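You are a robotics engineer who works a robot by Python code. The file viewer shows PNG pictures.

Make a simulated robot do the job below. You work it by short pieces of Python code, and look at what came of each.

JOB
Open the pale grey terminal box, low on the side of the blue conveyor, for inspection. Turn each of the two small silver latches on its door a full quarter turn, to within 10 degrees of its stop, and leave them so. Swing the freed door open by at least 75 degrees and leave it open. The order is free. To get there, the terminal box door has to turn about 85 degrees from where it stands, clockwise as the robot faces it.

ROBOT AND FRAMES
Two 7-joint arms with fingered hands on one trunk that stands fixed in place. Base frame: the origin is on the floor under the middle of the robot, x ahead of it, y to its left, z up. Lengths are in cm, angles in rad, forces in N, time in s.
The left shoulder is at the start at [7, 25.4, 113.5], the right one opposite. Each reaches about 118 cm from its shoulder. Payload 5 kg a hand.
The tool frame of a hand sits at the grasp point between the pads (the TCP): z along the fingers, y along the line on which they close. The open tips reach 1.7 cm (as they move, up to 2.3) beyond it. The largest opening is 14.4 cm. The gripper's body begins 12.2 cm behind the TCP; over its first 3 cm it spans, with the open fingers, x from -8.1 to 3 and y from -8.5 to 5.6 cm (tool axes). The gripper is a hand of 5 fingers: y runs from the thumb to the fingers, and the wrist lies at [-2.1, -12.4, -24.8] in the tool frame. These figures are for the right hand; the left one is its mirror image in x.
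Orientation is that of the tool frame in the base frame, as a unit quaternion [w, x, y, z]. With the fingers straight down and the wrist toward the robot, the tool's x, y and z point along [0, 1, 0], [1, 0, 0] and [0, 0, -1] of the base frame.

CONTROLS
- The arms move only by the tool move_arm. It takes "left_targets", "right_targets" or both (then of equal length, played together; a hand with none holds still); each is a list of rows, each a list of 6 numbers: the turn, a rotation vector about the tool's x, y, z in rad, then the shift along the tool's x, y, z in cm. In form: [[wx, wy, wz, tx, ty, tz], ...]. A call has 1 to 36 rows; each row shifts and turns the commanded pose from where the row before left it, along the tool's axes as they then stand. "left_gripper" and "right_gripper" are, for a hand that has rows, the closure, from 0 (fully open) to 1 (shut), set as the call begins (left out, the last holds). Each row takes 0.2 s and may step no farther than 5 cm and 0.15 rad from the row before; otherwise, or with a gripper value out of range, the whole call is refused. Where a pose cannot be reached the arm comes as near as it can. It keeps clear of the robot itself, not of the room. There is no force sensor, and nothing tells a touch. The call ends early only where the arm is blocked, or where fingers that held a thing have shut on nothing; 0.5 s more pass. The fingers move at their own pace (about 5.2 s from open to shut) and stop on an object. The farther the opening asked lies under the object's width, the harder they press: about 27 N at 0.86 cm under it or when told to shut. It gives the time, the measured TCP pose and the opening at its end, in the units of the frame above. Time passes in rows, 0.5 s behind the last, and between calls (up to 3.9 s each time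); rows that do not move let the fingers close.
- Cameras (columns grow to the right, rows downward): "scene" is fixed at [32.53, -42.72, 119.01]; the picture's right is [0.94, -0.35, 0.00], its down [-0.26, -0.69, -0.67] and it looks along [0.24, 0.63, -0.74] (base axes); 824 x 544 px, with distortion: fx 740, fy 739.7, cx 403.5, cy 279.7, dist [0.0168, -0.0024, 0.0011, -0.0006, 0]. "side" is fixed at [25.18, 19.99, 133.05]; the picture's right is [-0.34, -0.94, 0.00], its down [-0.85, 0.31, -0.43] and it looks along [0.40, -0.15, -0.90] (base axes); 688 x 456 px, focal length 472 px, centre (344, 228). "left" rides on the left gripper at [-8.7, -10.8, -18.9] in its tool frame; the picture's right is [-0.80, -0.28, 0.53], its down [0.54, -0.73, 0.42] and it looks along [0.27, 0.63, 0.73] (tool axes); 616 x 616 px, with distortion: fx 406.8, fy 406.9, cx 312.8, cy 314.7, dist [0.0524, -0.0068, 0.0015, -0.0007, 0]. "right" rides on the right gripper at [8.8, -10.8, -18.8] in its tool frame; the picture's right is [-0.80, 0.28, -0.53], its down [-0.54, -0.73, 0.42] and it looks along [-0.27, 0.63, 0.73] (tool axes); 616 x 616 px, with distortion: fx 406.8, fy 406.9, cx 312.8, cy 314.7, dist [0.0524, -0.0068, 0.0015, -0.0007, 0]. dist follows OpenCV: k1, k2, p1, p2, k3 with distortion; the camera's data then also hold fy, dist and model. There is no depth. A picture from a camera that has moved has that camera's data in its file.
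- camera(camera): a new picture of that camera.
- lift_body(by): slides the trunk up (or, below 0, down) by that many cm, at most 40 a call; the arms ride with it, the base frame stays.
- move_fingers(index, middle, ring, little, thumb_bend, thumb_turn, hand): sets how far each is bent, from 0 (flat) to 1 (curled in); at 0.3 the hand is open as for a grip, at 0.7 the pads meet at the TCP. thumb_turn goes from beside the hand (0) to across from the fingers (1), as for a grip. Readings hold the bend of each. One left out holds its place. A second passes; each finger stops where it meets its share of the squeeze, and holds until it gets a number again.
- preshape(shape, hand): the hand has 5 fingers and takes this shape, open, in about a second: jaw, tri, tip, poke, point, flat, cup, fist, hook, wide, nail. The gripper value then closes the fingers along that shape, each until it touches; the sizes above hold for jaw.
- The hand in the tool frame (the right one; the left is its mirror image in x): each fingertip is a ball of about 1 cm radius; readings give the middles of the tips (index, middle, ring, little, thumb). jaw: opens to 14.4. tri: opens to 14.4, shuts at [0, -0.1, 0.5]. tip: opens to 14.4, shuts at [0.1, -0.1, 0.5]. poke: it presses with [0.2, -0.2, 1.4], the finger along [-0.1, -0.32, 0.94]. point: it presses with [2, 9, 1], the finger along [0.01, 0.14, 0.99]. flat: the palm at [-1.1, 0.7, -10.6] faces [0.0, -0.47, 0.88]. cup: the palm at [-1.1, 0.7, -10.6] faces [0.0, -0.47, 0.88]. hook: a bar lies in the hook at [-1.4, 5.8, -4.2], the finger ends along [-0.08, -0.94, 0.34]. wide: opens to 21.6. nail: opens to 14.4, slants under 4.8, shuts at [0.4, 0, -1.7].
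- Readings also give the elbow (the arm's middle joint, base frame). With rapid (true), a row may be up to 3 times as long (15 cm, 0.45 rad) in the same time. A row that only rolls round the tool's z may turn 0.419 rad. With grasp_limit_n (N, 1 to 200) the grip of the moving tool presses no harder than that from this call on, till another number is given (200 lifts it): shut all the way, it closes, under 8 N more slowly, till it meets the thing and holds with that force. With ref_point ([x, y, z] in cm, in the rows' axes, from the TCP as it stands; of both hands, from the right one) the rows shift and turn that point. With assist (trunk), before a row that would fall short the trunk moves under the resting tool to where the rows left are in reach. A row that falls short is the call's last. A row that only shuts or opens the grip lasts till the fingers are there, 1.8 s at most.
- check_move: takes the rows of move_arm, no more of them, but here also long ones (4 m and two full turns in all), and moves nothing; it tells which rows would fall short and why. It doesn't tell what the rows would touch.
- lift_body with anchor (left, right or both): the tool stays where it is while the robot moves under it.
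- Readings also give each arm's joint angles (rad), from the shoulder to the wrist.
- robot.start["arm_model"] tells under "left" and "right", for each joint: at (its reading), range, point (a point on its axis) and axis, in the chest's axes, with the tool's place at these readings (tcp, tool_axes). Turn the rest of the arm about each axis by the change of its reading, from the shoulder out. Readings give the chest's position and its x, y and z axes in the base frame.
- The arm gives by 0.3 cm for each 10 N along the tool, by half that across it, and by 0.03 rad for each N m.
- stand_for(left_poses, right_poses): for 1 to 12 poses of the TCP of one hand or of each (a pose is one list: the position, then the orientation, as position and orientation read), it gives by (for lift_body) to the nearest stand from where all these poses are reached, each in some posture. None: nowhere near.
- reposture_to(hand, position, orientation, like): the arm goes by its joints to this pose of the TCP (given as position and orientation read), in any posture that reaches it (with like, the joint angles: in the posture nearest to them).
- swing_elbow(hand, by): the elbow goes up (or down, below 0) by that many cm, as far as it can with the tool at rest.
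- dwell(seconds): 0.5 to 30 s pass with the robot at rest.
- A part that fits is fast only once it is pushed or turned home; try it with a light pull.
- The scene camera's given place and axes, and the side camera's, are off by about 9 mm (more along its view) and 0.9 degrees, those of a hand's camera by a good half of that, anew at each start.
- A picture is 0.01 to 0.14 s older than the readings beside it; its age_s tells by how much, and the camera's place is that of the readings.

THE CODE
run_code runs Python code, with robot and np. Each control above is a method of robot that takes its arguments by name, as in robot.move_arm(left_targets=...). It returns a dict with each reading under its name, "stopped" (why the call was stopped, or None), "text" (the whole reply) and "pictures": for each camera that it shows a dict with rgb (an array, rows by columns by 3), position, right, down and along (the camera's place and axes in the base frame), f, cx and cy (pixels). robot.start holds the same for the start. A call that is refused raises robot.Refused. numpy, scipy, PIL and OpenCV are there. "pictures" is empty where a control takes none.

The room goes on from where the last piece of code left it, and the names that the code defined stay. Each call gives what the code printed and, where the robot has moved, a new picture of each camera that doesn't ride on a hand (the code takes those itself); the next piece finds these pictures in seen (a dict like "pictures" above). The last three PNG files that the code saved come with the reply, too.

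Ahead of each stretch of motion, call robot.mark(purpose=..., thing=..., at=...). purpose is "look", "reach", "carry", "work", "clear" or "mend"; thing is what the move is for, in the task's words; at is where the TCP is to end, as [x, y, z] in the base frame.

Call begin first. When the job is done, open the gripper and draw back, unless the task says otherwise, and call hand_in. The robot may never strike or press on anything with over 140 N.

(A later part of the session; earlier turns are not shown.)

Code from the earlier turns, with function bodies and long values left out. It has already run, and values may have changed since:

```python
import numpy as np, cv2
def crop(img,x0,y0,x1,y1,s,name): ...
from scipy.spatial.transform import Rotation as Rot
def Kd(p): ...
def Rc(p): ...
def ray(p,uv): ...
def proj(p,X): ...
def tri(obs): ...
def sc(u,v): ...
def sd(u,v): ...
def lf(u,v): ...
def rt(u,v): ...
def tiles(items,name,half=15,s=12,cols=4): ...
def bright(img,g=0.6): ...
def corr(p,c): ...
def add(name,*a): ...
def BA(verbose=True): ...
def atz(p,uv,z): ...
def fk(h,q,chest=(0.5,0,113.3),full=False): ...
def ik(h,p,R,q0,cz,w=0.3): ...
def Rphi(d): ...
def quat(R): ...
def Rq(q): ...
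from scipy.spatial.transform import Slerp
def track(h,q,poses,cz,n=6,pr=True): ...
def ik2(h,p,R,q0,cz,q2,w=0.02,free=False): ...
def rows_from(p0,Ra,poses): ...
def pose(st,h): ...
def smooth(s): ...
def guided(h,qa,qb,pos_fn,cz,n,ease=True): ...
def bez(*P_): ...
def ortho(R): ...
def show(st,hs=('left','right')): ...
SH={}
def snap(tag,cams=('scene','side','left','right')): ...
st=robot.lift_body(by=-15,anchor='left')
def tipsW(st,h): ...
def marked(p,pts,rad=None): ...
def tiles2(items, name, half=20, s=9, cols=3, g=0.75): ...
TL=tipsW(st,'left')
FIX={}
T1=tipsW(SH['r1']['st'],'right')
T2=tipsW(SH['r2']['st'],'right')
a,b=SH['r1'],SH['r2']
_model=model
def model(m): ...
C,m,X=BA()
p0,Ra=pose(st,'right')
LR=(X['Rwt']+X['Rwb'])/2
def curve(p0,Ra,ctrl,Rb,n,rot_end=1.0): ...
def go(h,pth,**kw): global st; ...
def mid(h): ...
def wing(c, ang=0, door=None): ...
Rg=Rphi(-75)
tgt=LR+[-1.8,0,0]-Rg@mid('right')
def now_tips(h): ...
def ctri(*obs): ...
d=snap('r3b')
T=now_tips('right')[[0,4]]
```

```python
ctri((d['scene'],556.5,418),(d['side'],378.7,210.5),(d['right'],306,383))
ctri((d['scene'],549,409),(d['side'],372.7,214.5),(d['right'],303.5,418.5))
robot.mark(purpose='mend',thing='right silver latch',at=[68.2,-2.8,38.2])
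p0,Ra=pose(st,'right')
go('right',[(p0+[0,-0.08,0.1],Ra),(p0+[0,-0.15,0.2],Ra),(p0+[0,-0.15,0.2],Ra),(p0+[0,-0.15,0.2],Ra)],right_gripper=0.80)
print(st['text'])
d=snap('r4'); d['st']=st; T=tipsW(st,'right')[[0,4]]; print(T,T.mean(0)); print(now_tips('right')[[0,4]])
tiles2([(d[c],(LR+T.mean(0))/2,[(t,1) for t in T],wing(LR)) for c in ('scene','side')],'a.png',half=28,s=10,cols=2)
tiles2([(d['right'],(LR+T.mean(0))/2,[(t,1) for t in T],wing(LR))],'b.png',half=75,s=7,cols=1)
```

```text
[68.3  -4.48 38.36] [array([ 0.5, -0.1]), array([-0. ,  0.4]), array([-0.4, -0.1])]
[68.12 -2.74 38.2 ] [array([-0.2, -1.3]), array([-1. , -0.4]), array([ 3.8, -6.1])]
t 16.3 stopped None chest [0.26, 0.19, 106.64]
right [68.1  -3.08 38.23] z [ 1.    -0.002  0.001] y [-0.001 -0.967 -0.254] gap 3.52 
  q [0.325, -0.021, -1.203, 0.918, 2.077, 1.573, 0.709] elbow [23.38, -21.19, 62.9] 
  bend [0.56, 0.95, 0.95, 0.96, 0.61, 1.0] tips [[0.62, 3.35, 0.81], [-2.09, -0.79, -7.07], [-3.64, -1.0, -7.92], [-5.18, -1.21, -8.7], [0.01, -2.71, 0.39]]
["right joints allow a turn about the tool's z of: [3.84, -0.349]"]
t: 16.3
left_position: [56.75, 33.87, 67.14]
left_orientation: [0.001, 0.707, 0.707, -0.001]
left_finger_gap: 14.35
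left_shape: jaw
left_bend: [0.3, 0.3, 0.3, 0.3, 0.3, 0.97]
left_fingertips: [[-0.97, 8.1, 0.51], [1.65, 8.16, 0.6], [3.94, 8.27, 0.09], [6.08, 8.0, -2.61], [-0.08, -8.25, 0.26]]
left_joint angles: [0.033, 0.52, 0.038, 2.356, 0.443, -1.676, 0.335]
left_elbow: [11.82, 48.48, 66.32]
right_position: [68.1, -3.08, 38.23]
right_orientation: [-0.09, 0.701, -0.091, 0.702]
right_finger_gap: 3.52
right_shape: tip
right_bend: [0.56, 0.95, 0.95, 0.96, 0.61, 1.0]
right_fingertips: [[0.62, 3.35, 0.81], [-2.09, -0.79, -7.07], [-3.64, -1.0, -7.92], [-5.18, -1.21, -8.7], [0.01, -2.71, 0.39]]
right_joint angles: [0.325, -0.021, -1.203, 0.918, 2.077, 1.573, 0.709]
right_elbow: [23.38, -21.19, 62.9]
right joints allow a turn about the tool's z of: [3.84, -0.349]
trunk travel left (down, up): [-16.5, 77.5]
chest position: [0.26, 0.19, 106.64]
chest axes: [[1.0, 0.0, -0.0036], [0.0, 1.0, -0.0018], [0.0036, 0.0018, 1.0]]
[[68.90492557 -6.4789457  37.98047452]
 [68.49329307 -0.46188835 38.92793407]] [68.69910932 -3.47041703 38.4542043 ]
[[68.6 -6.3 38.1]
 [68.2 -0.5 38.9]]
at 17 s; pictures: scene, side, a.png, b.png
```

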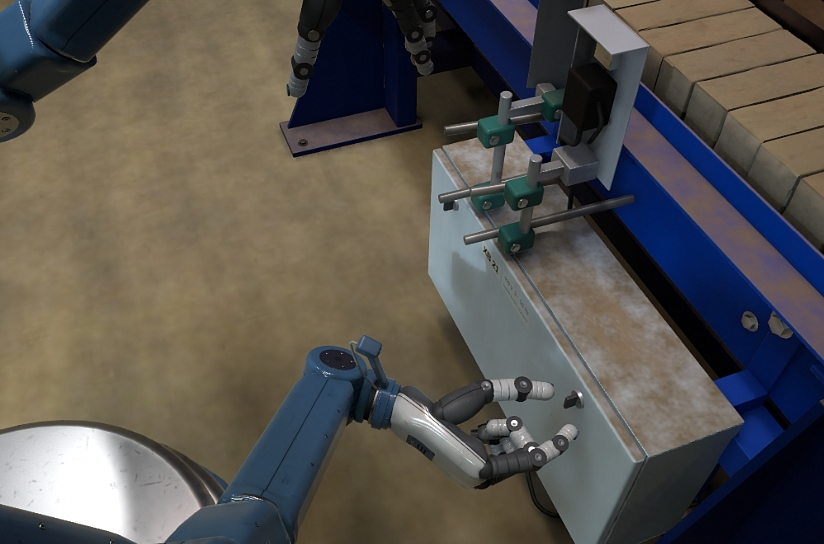

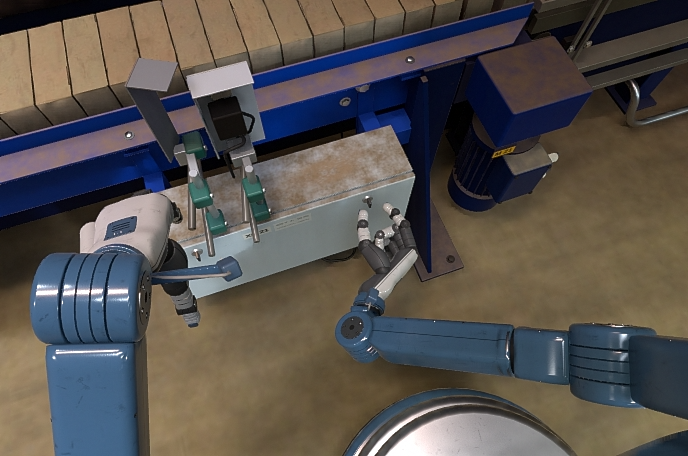

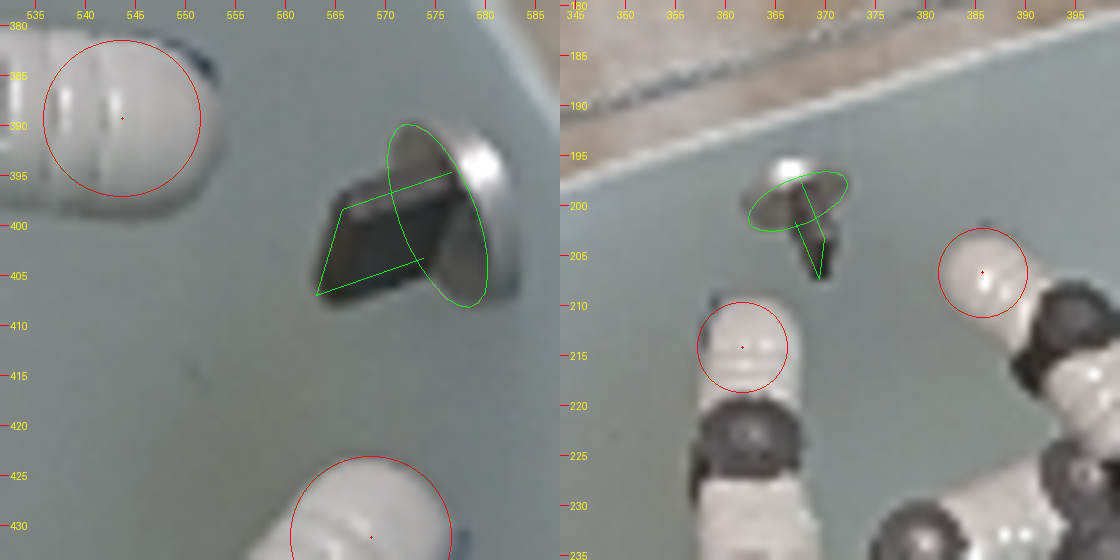

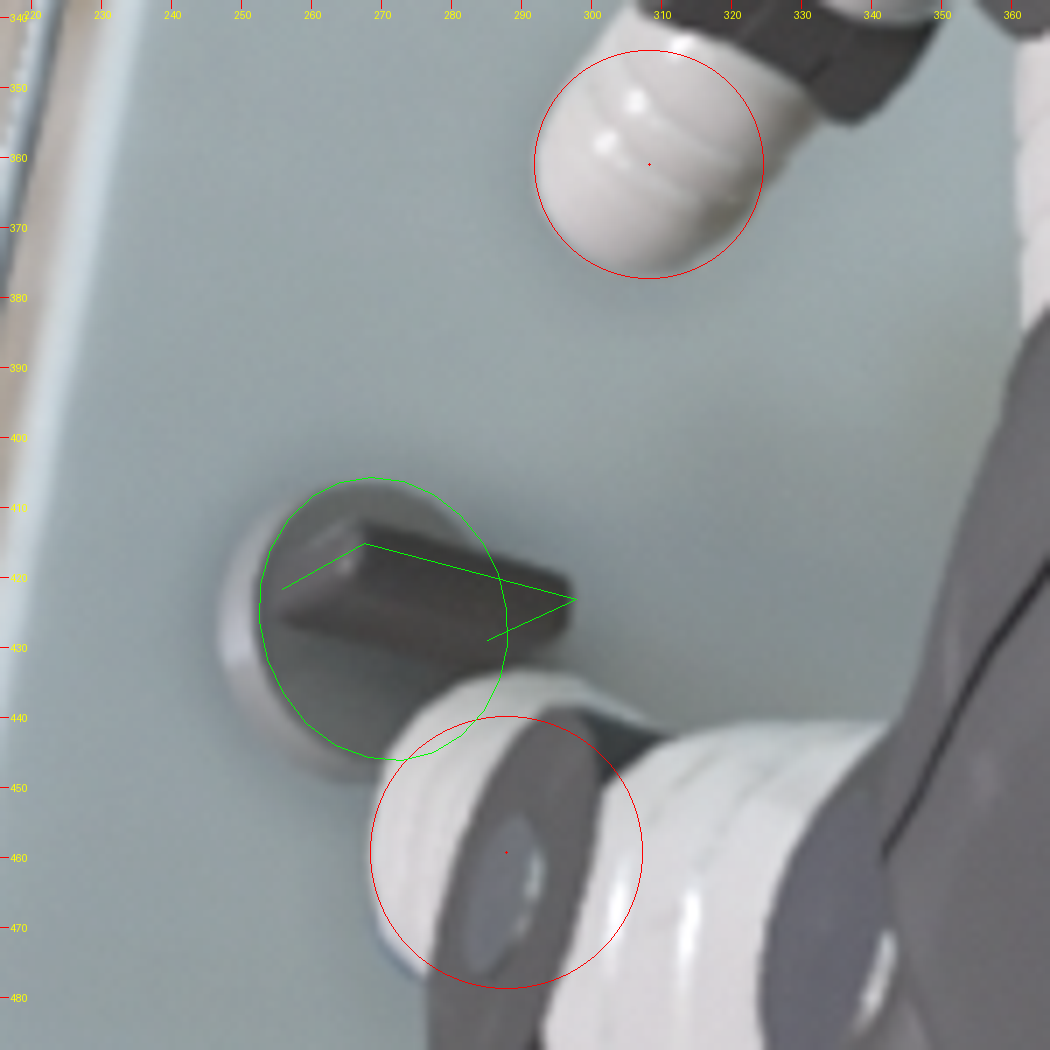

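```python
LR=np.array([70.13,-3.0,38.72])
cR=np.array([0.45,0.6,0])
p0,Ra=pose(st,'right')
tg=LR-Ra@cR; tg[0]=70.2
robot.mark(purpose='reach',thing='right silver latch',at=[70.45,float(tg[1]),float(tg[2])])
go('right',curve(p0,Ra,[tg-[1,0,0],tg],Ra,4))
p0,Ra=pose(st,'right'); tg[0]=70.45
go('right',[(tg,Ra)]*6,right_gripper=1.0,grasp_limit_n=20)
def look(tag,h,Lc,ang=0):
    d=snap(tag); d['st']=st; T=tipsW(st,h)[[0,4]]; print('tips',T.round(2),'mid',T.mean(0).round(2),'line deg',np.degrees(np.arctan2(-(T[1]-T[0])[1],(T[1]-T[0])[2])).round(1))
    tiles2([(d[c],Lc,[(t,1) for t in T],wing(Lc,ang)) for c in ('scene','side')],'a.png',half=28,s=10,cols=2)
    tiles2([(d[h],Lc,[(t,1) for t in T],wing(Lc,ang)),(d[h],Lc,[])],'b.png',half=55,s=6,cols=2)
    return d
d=look('r5','right',LR)
```

```text
t 18.7 stopped None chest [0.28, 0.2, 106.66]
right [69.88 -2.37 38.29] z [ 1.    -0.002  0.001] y [-0.001 -0.967 -0.254] gap 3.57 
  q [0.393, -0.042, -1.29, 0.85, 2.18, 1.587, 0.747] elbow [25.79, -20.37, 64.19] 
  bend [0.57, 0.95, 0.95, 0.96, 0.62, 1.0] tips [[0.82, 3.19, 0.74], [-2.1, -0.88, -6.99], [-3.79, -1.0, -7.95], [-5.27, -1.14, -8.75], [0.04, -2.57, 0.42]]
["right joints allow a turn about the tool's z of: [3.84, -0.349]"]
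t 20.5 stopped None chest [0.24, 0.21, 106.65]
right [70.21 -2.18 38.47] z [1.    0.004 0.003] y [ 0.005 -0.966 -0.257] gap 3.33 
  q [0.412, -0.042, -1.323, 0.848, 2.213, 1.593, 0.756] elbow [26.2, -19.88, 64.4] 
  bend [0.52, 0.93, 0.95, 0.96, 0.72, 1.0] tips [[0.22, 4.21, 0.59], [-1.43, -0.62, -6.7], [-3.6, -0.97, -7.94], [-5.2, -1.22, -8.71], [-0.05, -1.27, 0.53]]
["right joints allow a turn about the tool's z of: [3.84, -0.349]"]
tips [[70.82 -6.3  37.6 ]
 [70.73 -0.94 38.75]] mid [70.78 -3.62 38.18] line deg -77.9
at 21 s; pictures: scene, side, a.png, b.png
```

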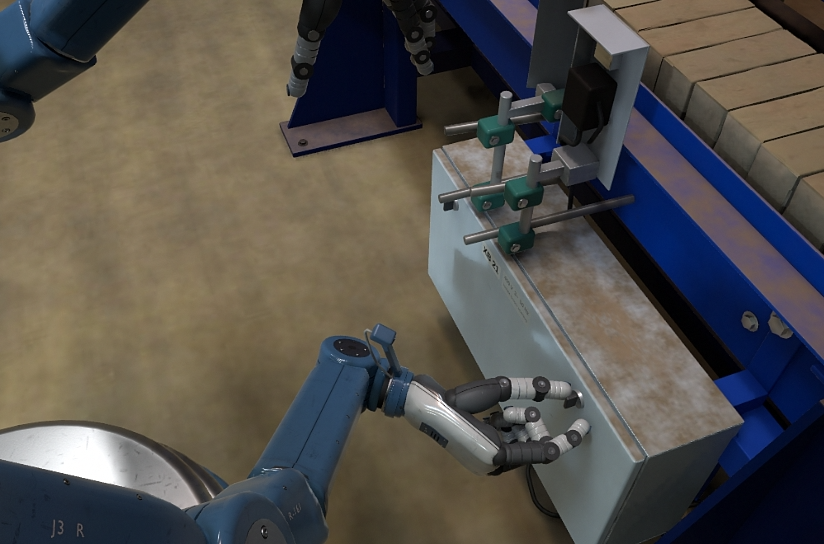

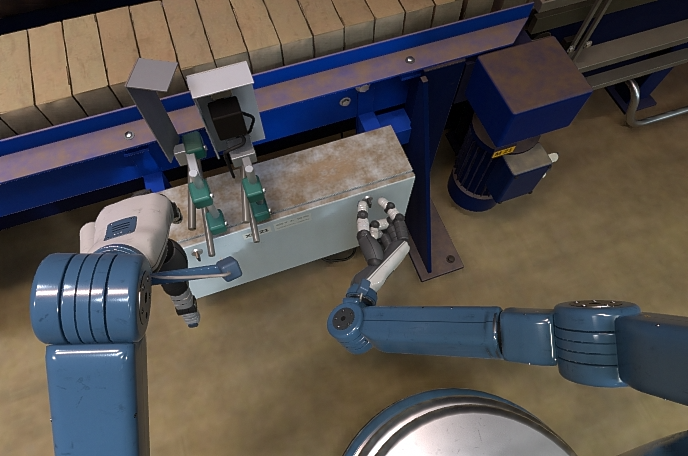

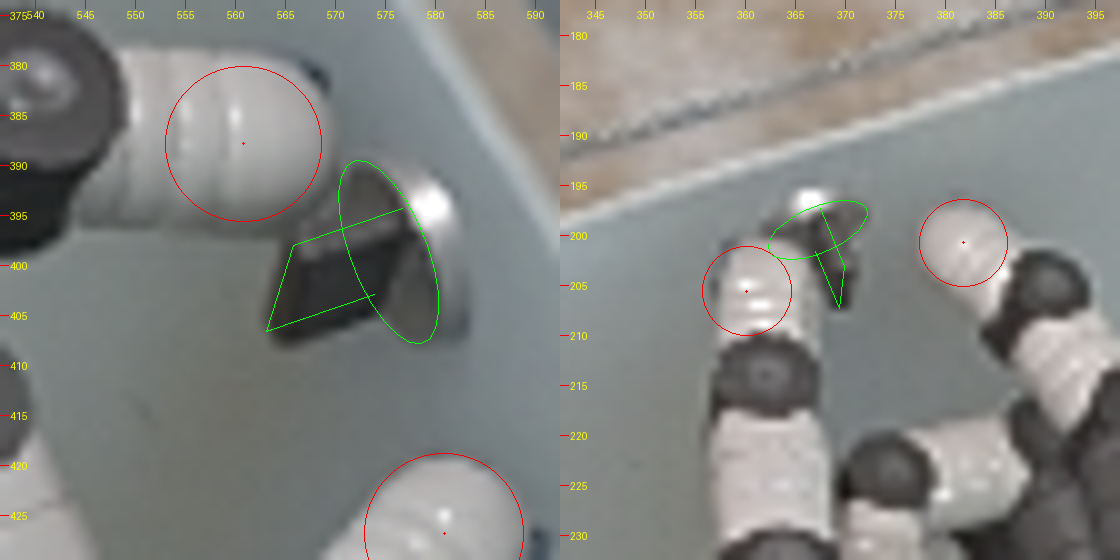

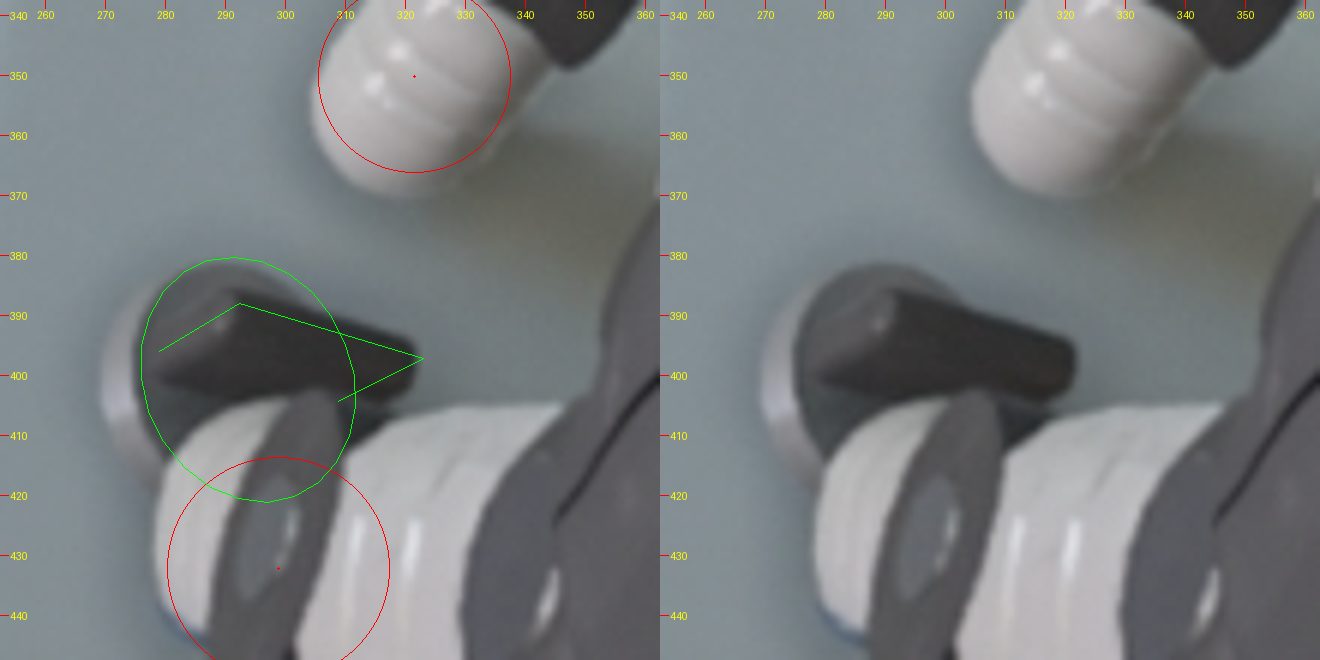

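```python
print(now_tips('right'))
d=look('r5b','right',LR)
tiles2([(d['scene'],LR-[4,0,0],[]),(d['side'],LR-[4,0,0],[])],'c.png',half=60,s=6,cols=2)
```

```text
[[71.1 -5.9 37.7]
 [63.8 -1.4 37.5]
 [62.6 -0.3 35.4]
 [61.7  0.3 33.9]
 [70.9 -1.5 38.8]]
tips [[70.82 -6.3  37.6 ]
 [70.73 -0.94 38.75]] mid [70.78 -3.62 38.18] line deg -77.9
at 21 s; pictures: scene, side, a.png, b.png, c.png
```

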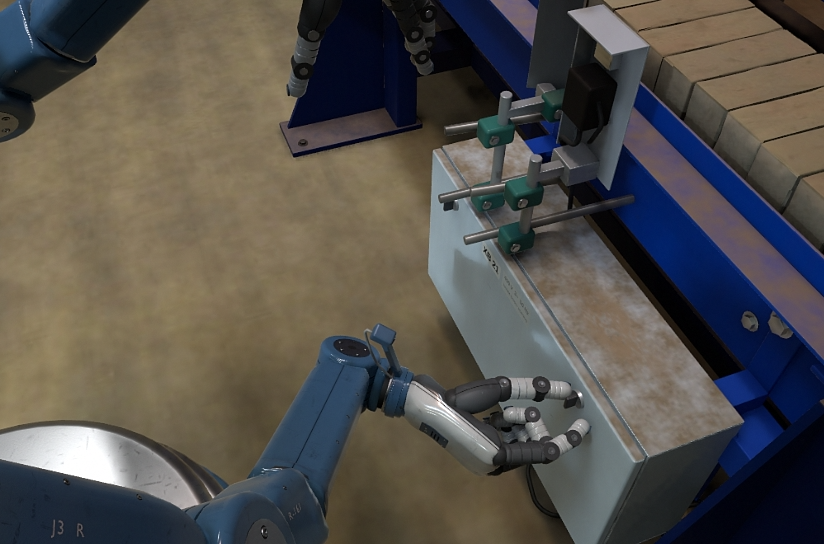

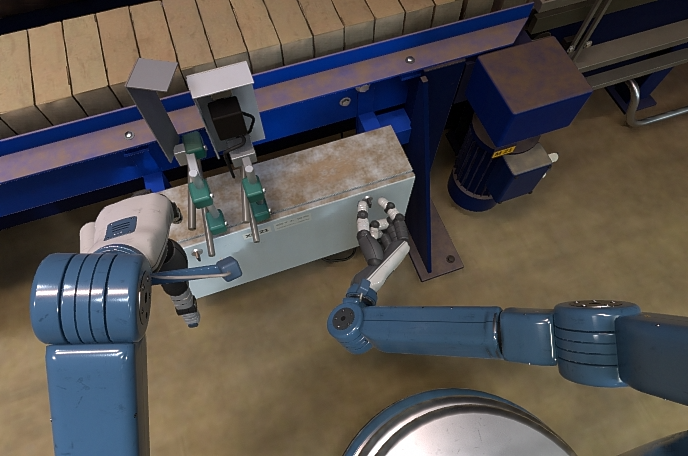

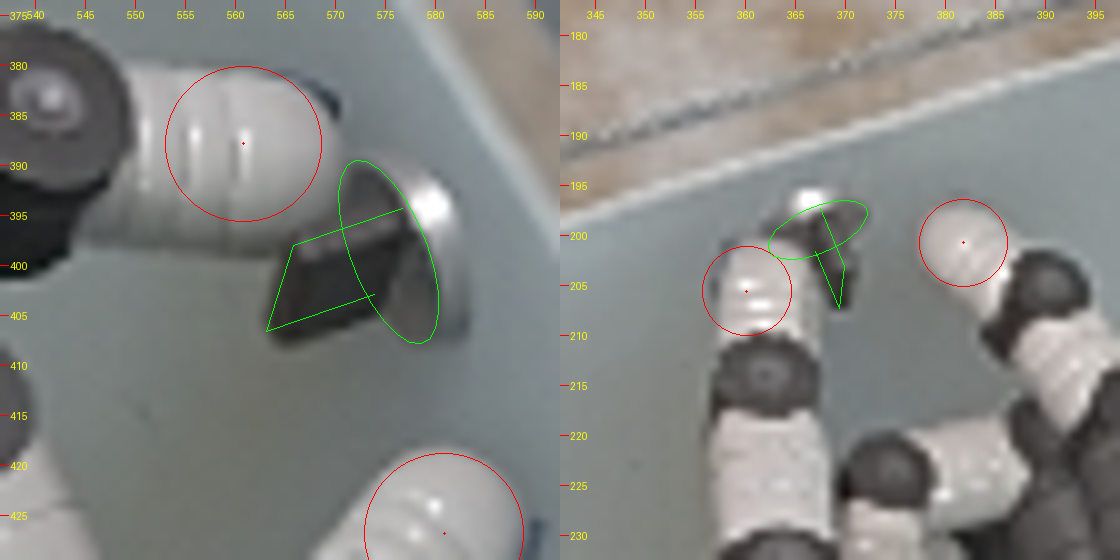

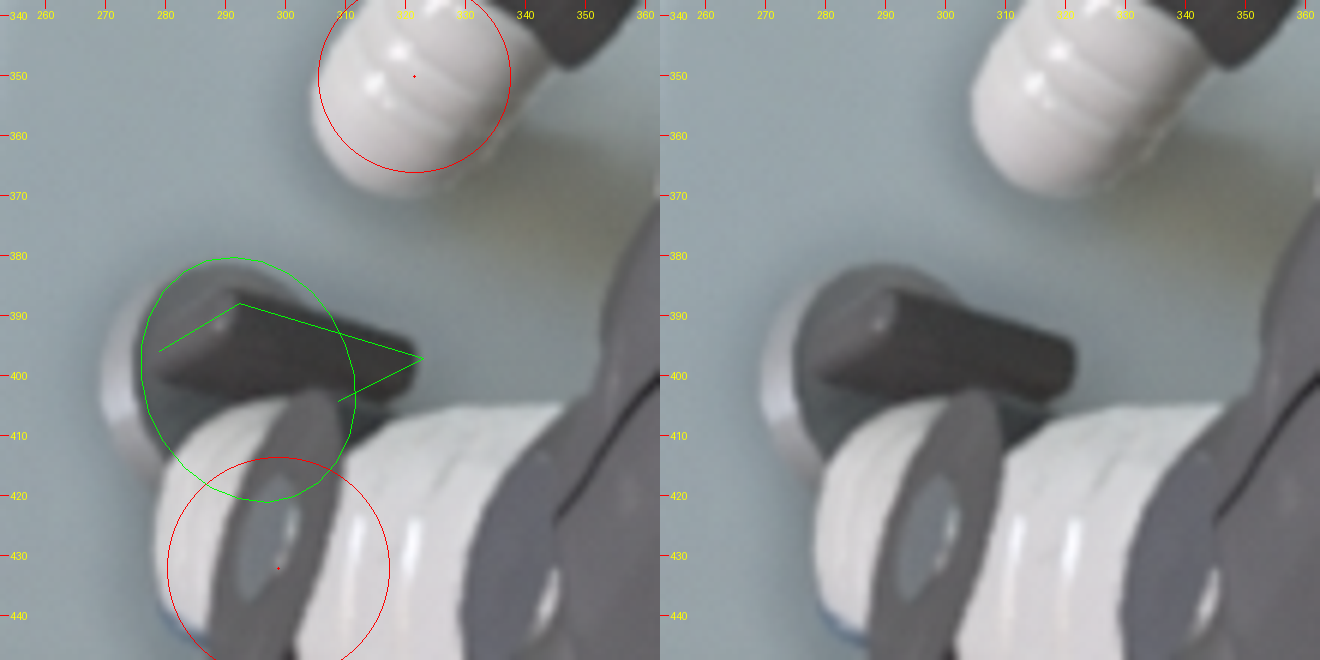

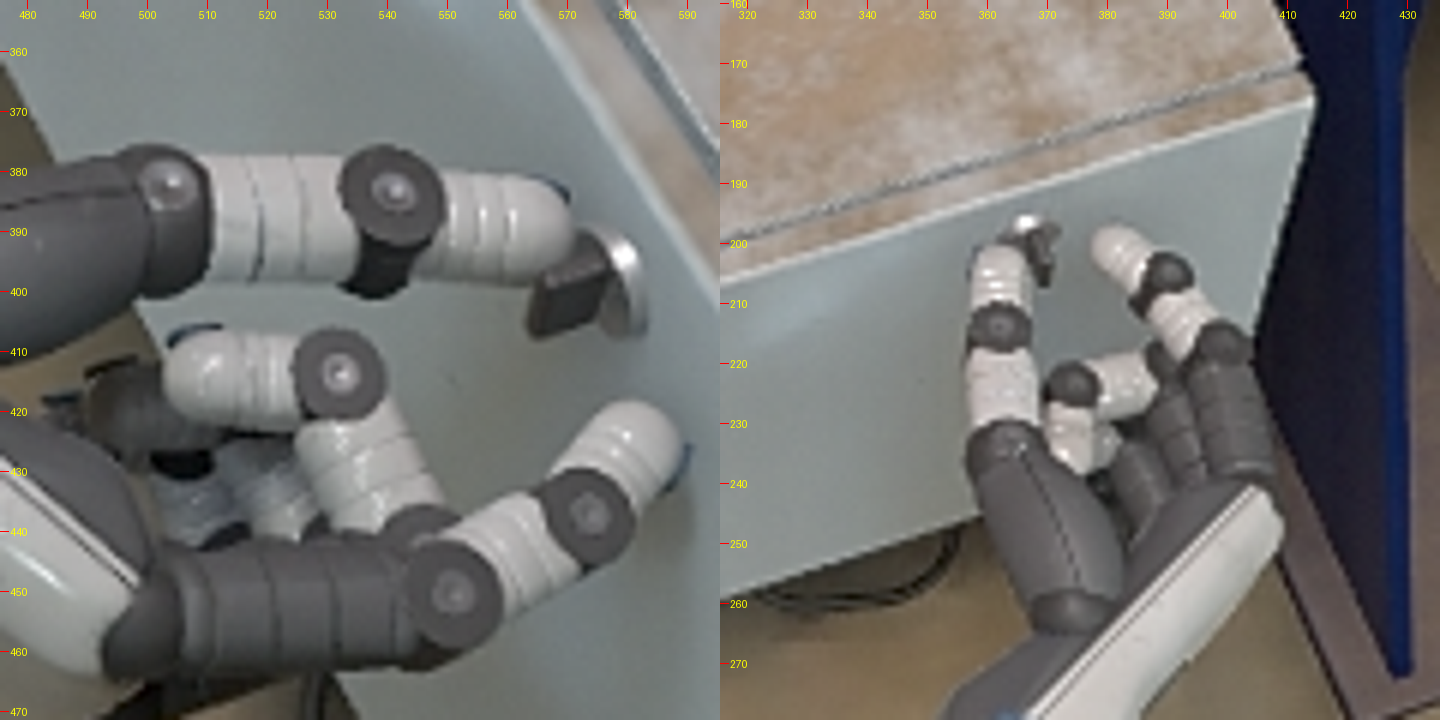

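```python
p0,Ra=pose(st,'right'); tg=np.array([69.75,-2.35,38.42])
robot.mark(purpose='mend',thing='right silver latch',at=[70.1,-2.35,38.42])
go('right',[(tg,Ra)]*3,right_gripper=0.82,grasp_limit_n=200)
d=look('r6','right',LR)
```

```text
t 21.5 stopped stopped in row 2 (right hand): the held thing left the tool; the commanded pose is now the measured one chest [0.48, 0.12, 106.61]
right [70.04 -2.5  38.46] z [ 1.    -0.002  0.004] y [-0.001 -0.967 -0.257] gap 2.57 
  q [0.422, -0.03, -1.353, 0.86, 2.246, 1.611, 0.759] elbow [26.49, -20.65, 64.36] 
  bend [0.61, 0.94, 0.95, 0.96, 0.6, 1.0] tips [[0.02, 2.4, 0.61], [-1.18, -0.55, -6.95], [-3.57, -0.99, -7.82], [-5.21, -1.1, -8.81], [-0.04, -3.17, 0.37]]
["right joints allow a turn about the tool's z of: [3.84, -0.349]", 'stopped in row 2 (right hand): the held thing left the tool; the commanded pose is now the measured one']
tips [[70.65 -4.83 37.87]
 [70.41  0.57 39.24]] mid [70.53 -2.13 38.55] line deg -75.8
at 22 s; pictures: scene, side, a.png, b.png
```

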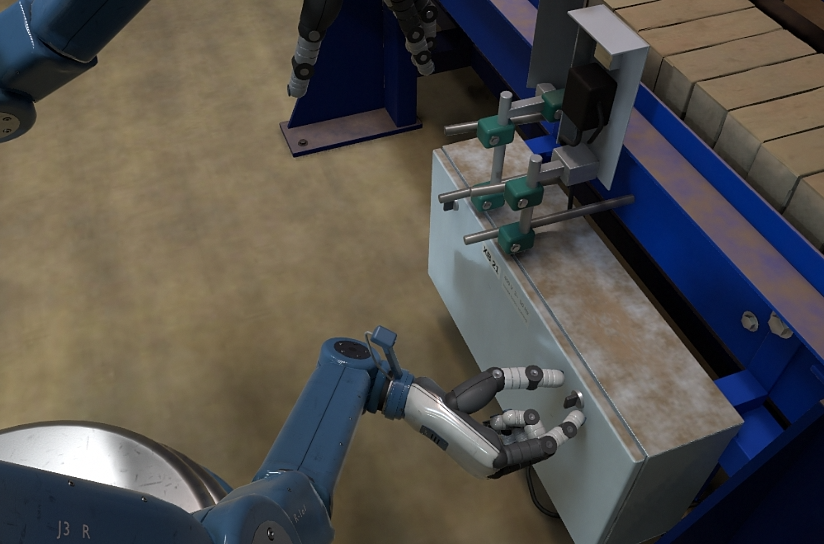

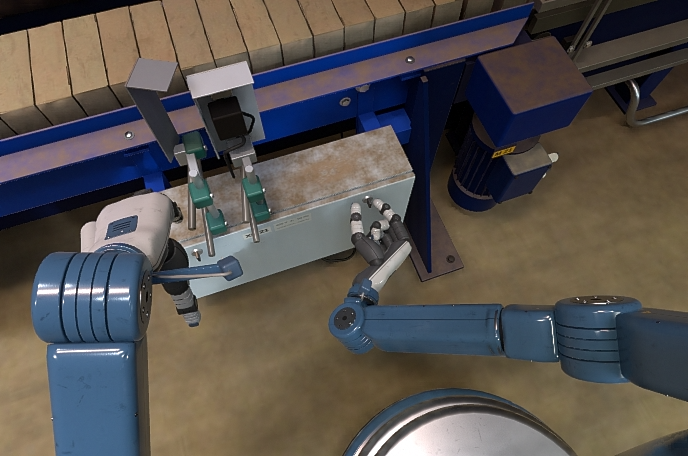

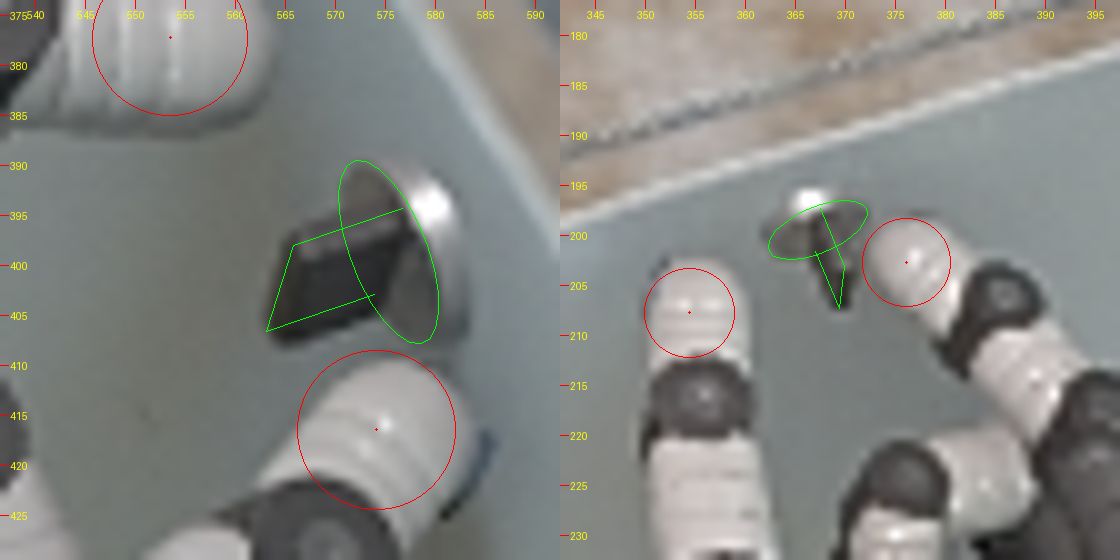

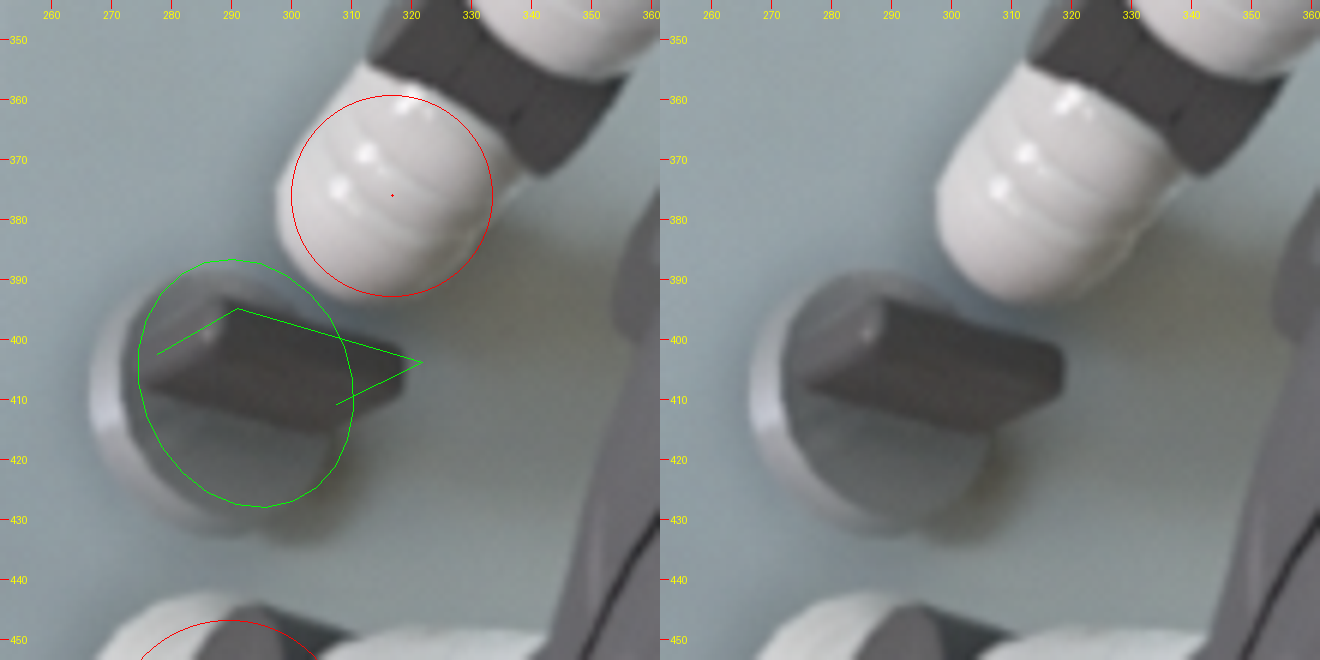

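```python
LR=np.array([70.13,-3.0,38.82])
p0,Ra=pose(st,'right'); tg=np.array([70.05,-3.0,38.82])
robot.mark(purpose='reach',thing='right silver latch',at=list(map(float,tg)))
go('right',[(tg,Ra)]*7,right_gripper=1.0)
d=look('r7','right',LR)
```

```text
t 23.5 stopped None chest [0.46, 0.14, 106.6]
right [70.01 -3.13 38.69] z [ 1.    -0.005 -0.002] y [-0.006 -0.968 -0.252] gap 0.01 
  q [0.419, -0.014, -1.347, 0.887, 2.243, 1.618, 0.745] elbow [26.75, -21.29, 64.23] 
  bend [0.69, 0.98, 0.99, 1.0, 0.69, 1.0] tips [[0.14, 0.78, 0.55], [-1.19, -0.61, -7.67], [-3.57, -1.04, -8.7], [-5.09, -0.97, -9.49], [0.0, -1.27, 0.37]]
["right joints allow a turn about the tool's z of: [3.84, -0.349]"]
tips [[70.56 -3.92 38.63]
 [70.39 -1.9  39.01]] mid [70.47 -2.91 38.82] line deg -79.3
at 23 s; pictures: scene, side, a.png, b.png
```

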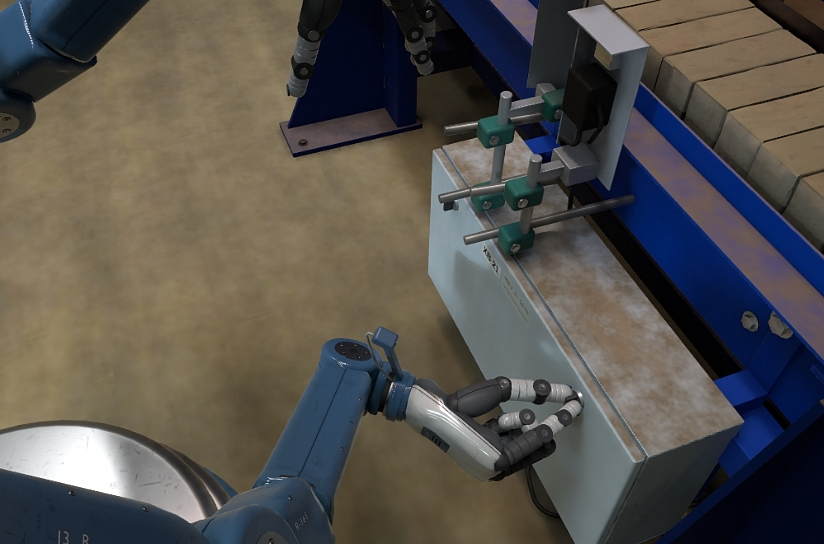

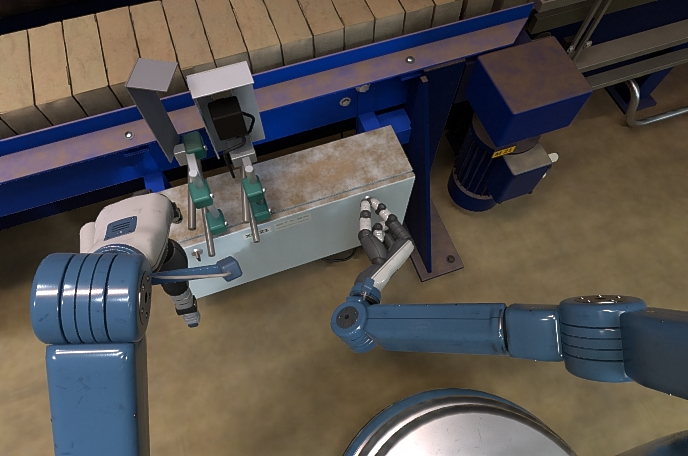

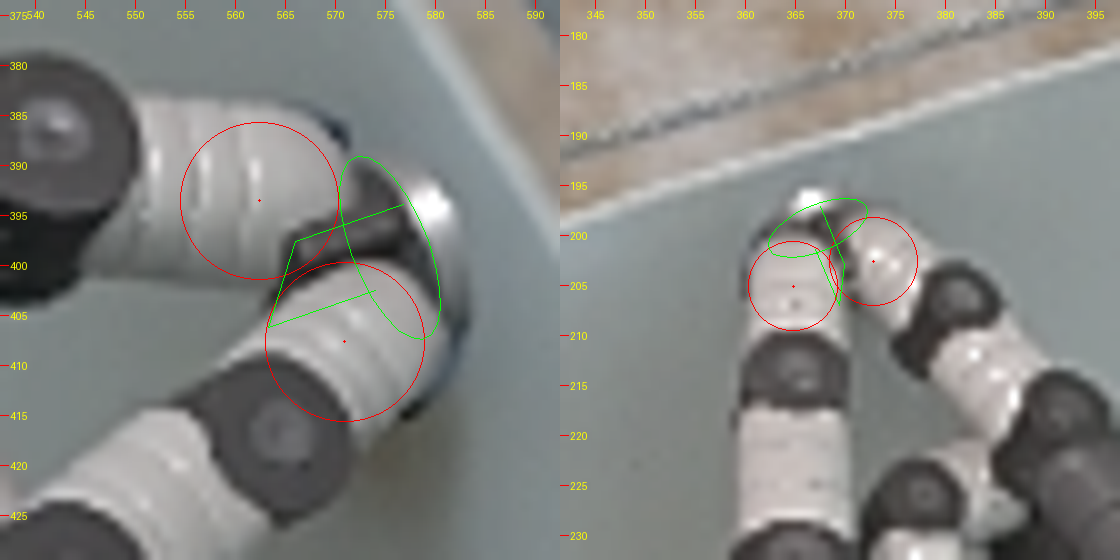

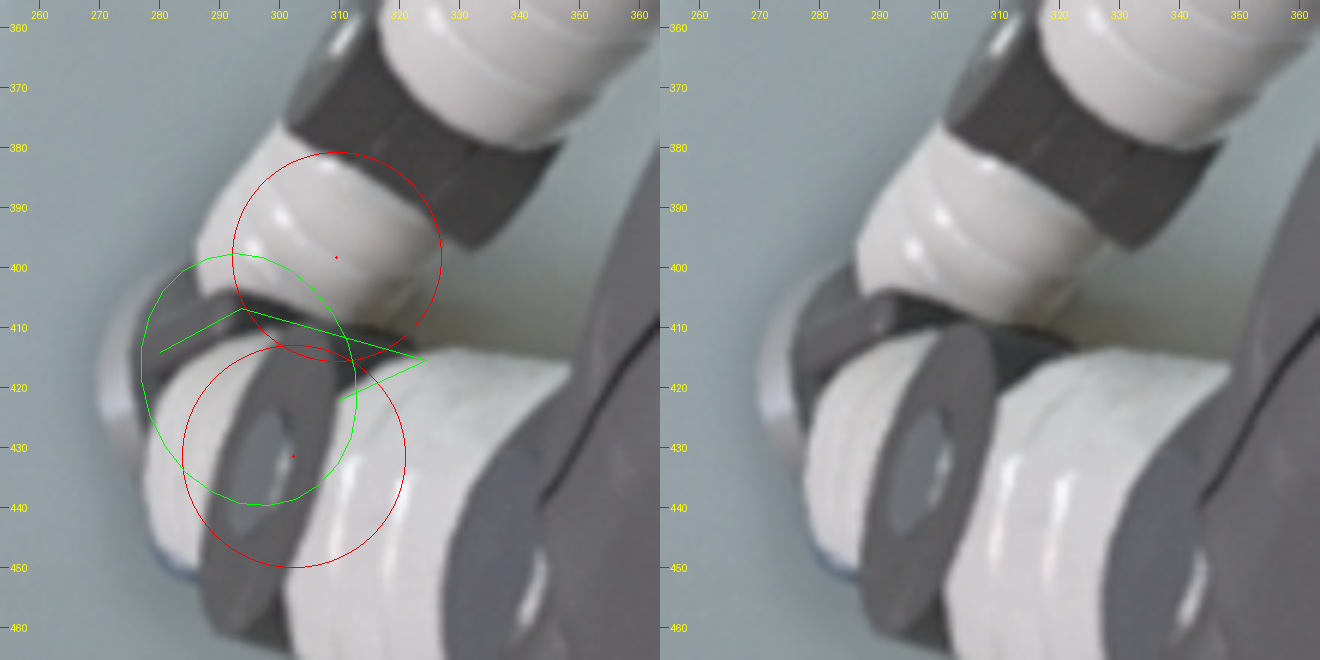

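```python
def about(p0,Ra,c,axis,angs):
    out=[]
    for a in angs:
        Q=Rot.from_rotvec(np.array(axis,float)*np.radians(a)).as_matrix(); out.append((c+Q@(p0-c),Q@Ra))
    return out
robot.mark(purpose='work',thing='right silver latch',at=[70.05,-3.0,38.6])
p0,Ra=pose(st,'right')
go('right',about(p0,Ra,np.array([70.1,-2.95,38.8]),[1,0,0],np.linspace(0,22,5)[1:]))
d=look('r8','right',LR,22)
```

```text
t 24.7 stopped None chest [0.6, 0.25, 106.76]
right [70.04 -3.19 38.82] z [ 1.    -0.005  0.001] y [-0.003 -0.8   -0.6  ] gap 0.01 
  q [0.375, 0.072, -1.253, 1.112, 2.334, 1.484, 0.909] elbow [25.15, -25.24, 63.38] 
  bend [0.68, 1.0, 1.0, 1.0, 0.69, 1.0] tips [[0.14, 0.78, 0.55], [-1.16, -0.34, -8.27], [-3.54, -0.59, -9.28], [-5.27, -0.67, -10.14], [-0.47, -1.33, 0.44]]
["right joints allow a turn about the tool's z of: [3.491, -0.873]"]
tips [[70.59 -3.9  38.47]
 [70.49 -1.85 39.24]] mid [70.54 -2.87 38.85] line deg -69.3
at 25 s; pictures: scene, side, a.png, b.png
```

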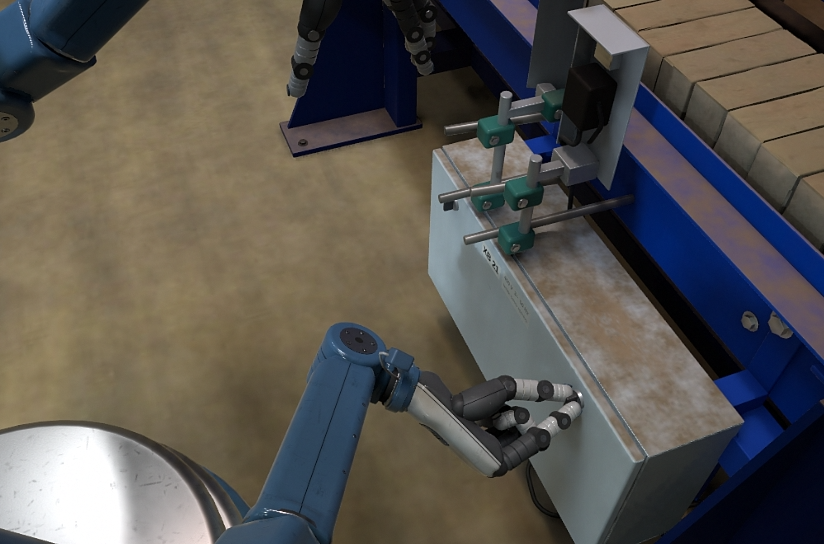

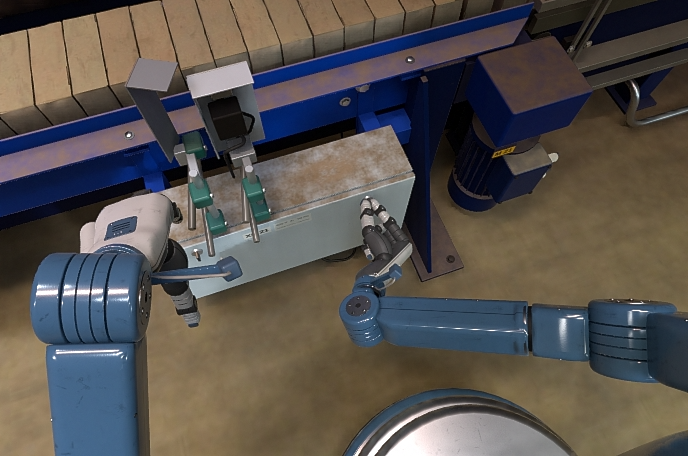

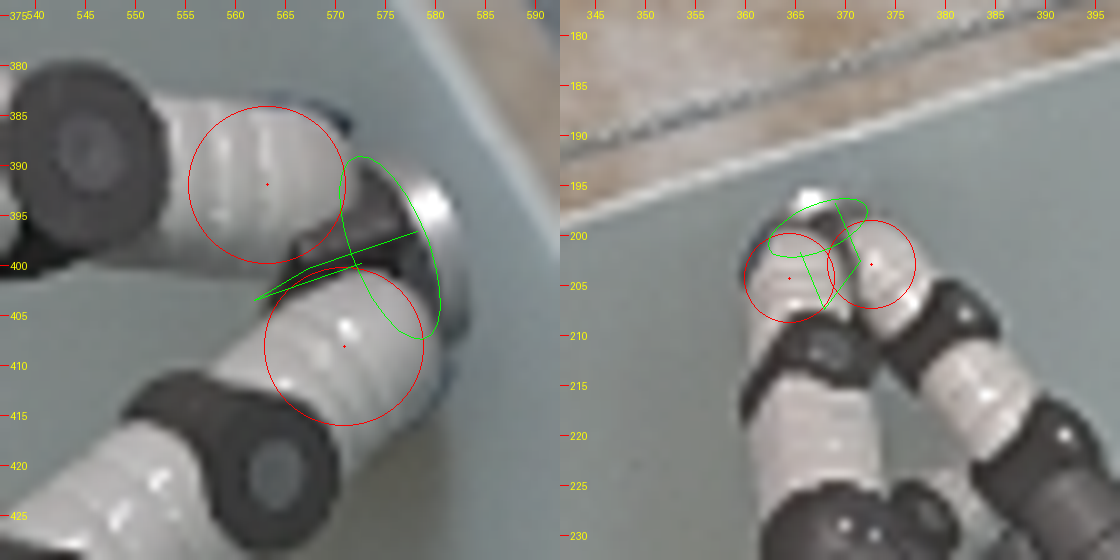

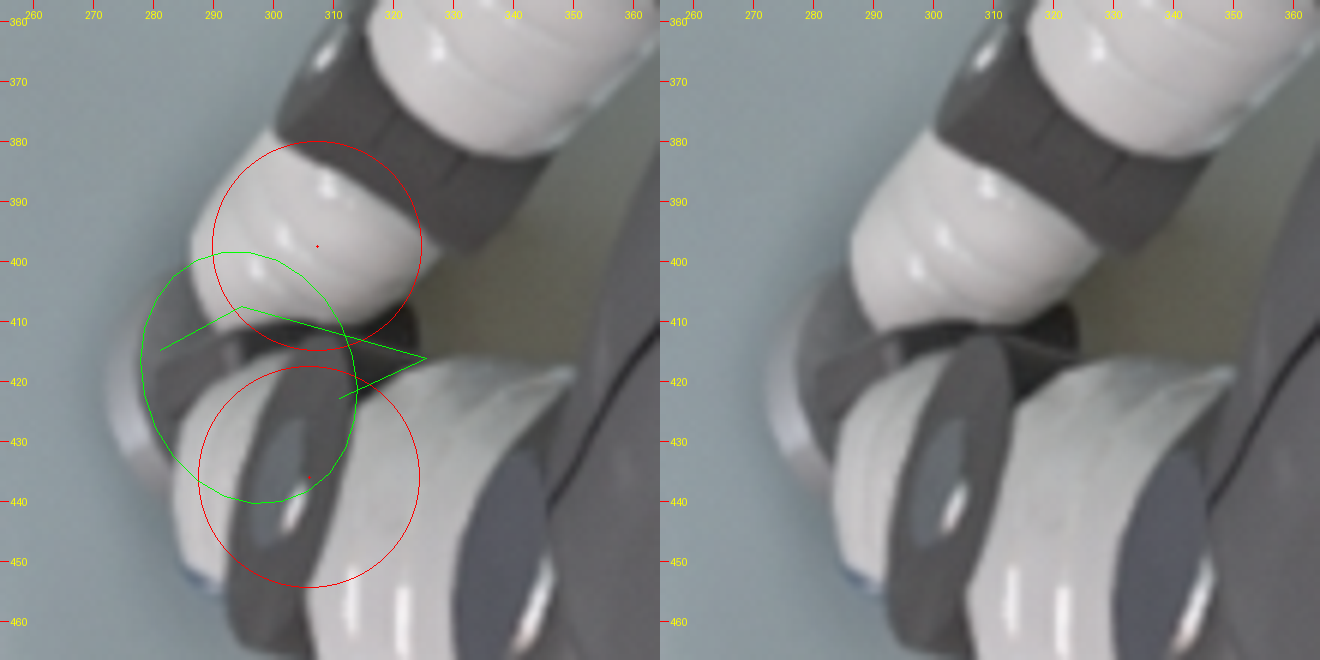

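```python
tiles2([(SH['r8']['right'],LR,[],wing(LR,0)),(SH['r7']['right'],LR,[],wing(LR,0)),(SH['r8']['scene'],LR,[]),(SH['r7']['scene'],LR,[])],'a.png',half=30,s=9,cols=2,g=0.5)
p0,Ra=pose(st,'right')
print(robot.check_move(right_targets=rows_from(p0,Ra,about(p0,Ra,np.array([70.1,-2.95,38.8]),[1,0,0],-np.arange(10,161,10))))['text'])
print(robot.stand_for(right_poses=[list(map(float,np.r_[LR,quat(Rphi(a))])) for a in (-60,-90,-120,-150,-180,-200)]))
```

```text
right hand would fall short: row 6, 7, 8, 9, 10, 11, 12, 13, 14, 15, 16 (row 6: the arm would meet the robot's body; short by 0.0 cm and 0.087 rad; another posture of the arm reaches the last pose; with assist the robot looks for a place from which the rows are in reach)
right fingertips at the last pose, as now bent (base frame): [[70.6, -1.8, 39.4], [61.8, -3.6, 39.2], [60.8, -5.8, 40.3], [60.0, -7.3, 41.1], [70.5, -3.4, 38.0]]
{'stopped': None, 'text': 'by: -10.0', 'by': -10.0, 'pictures': {}}
at 25 s; pictures: scene, side, a.png
```

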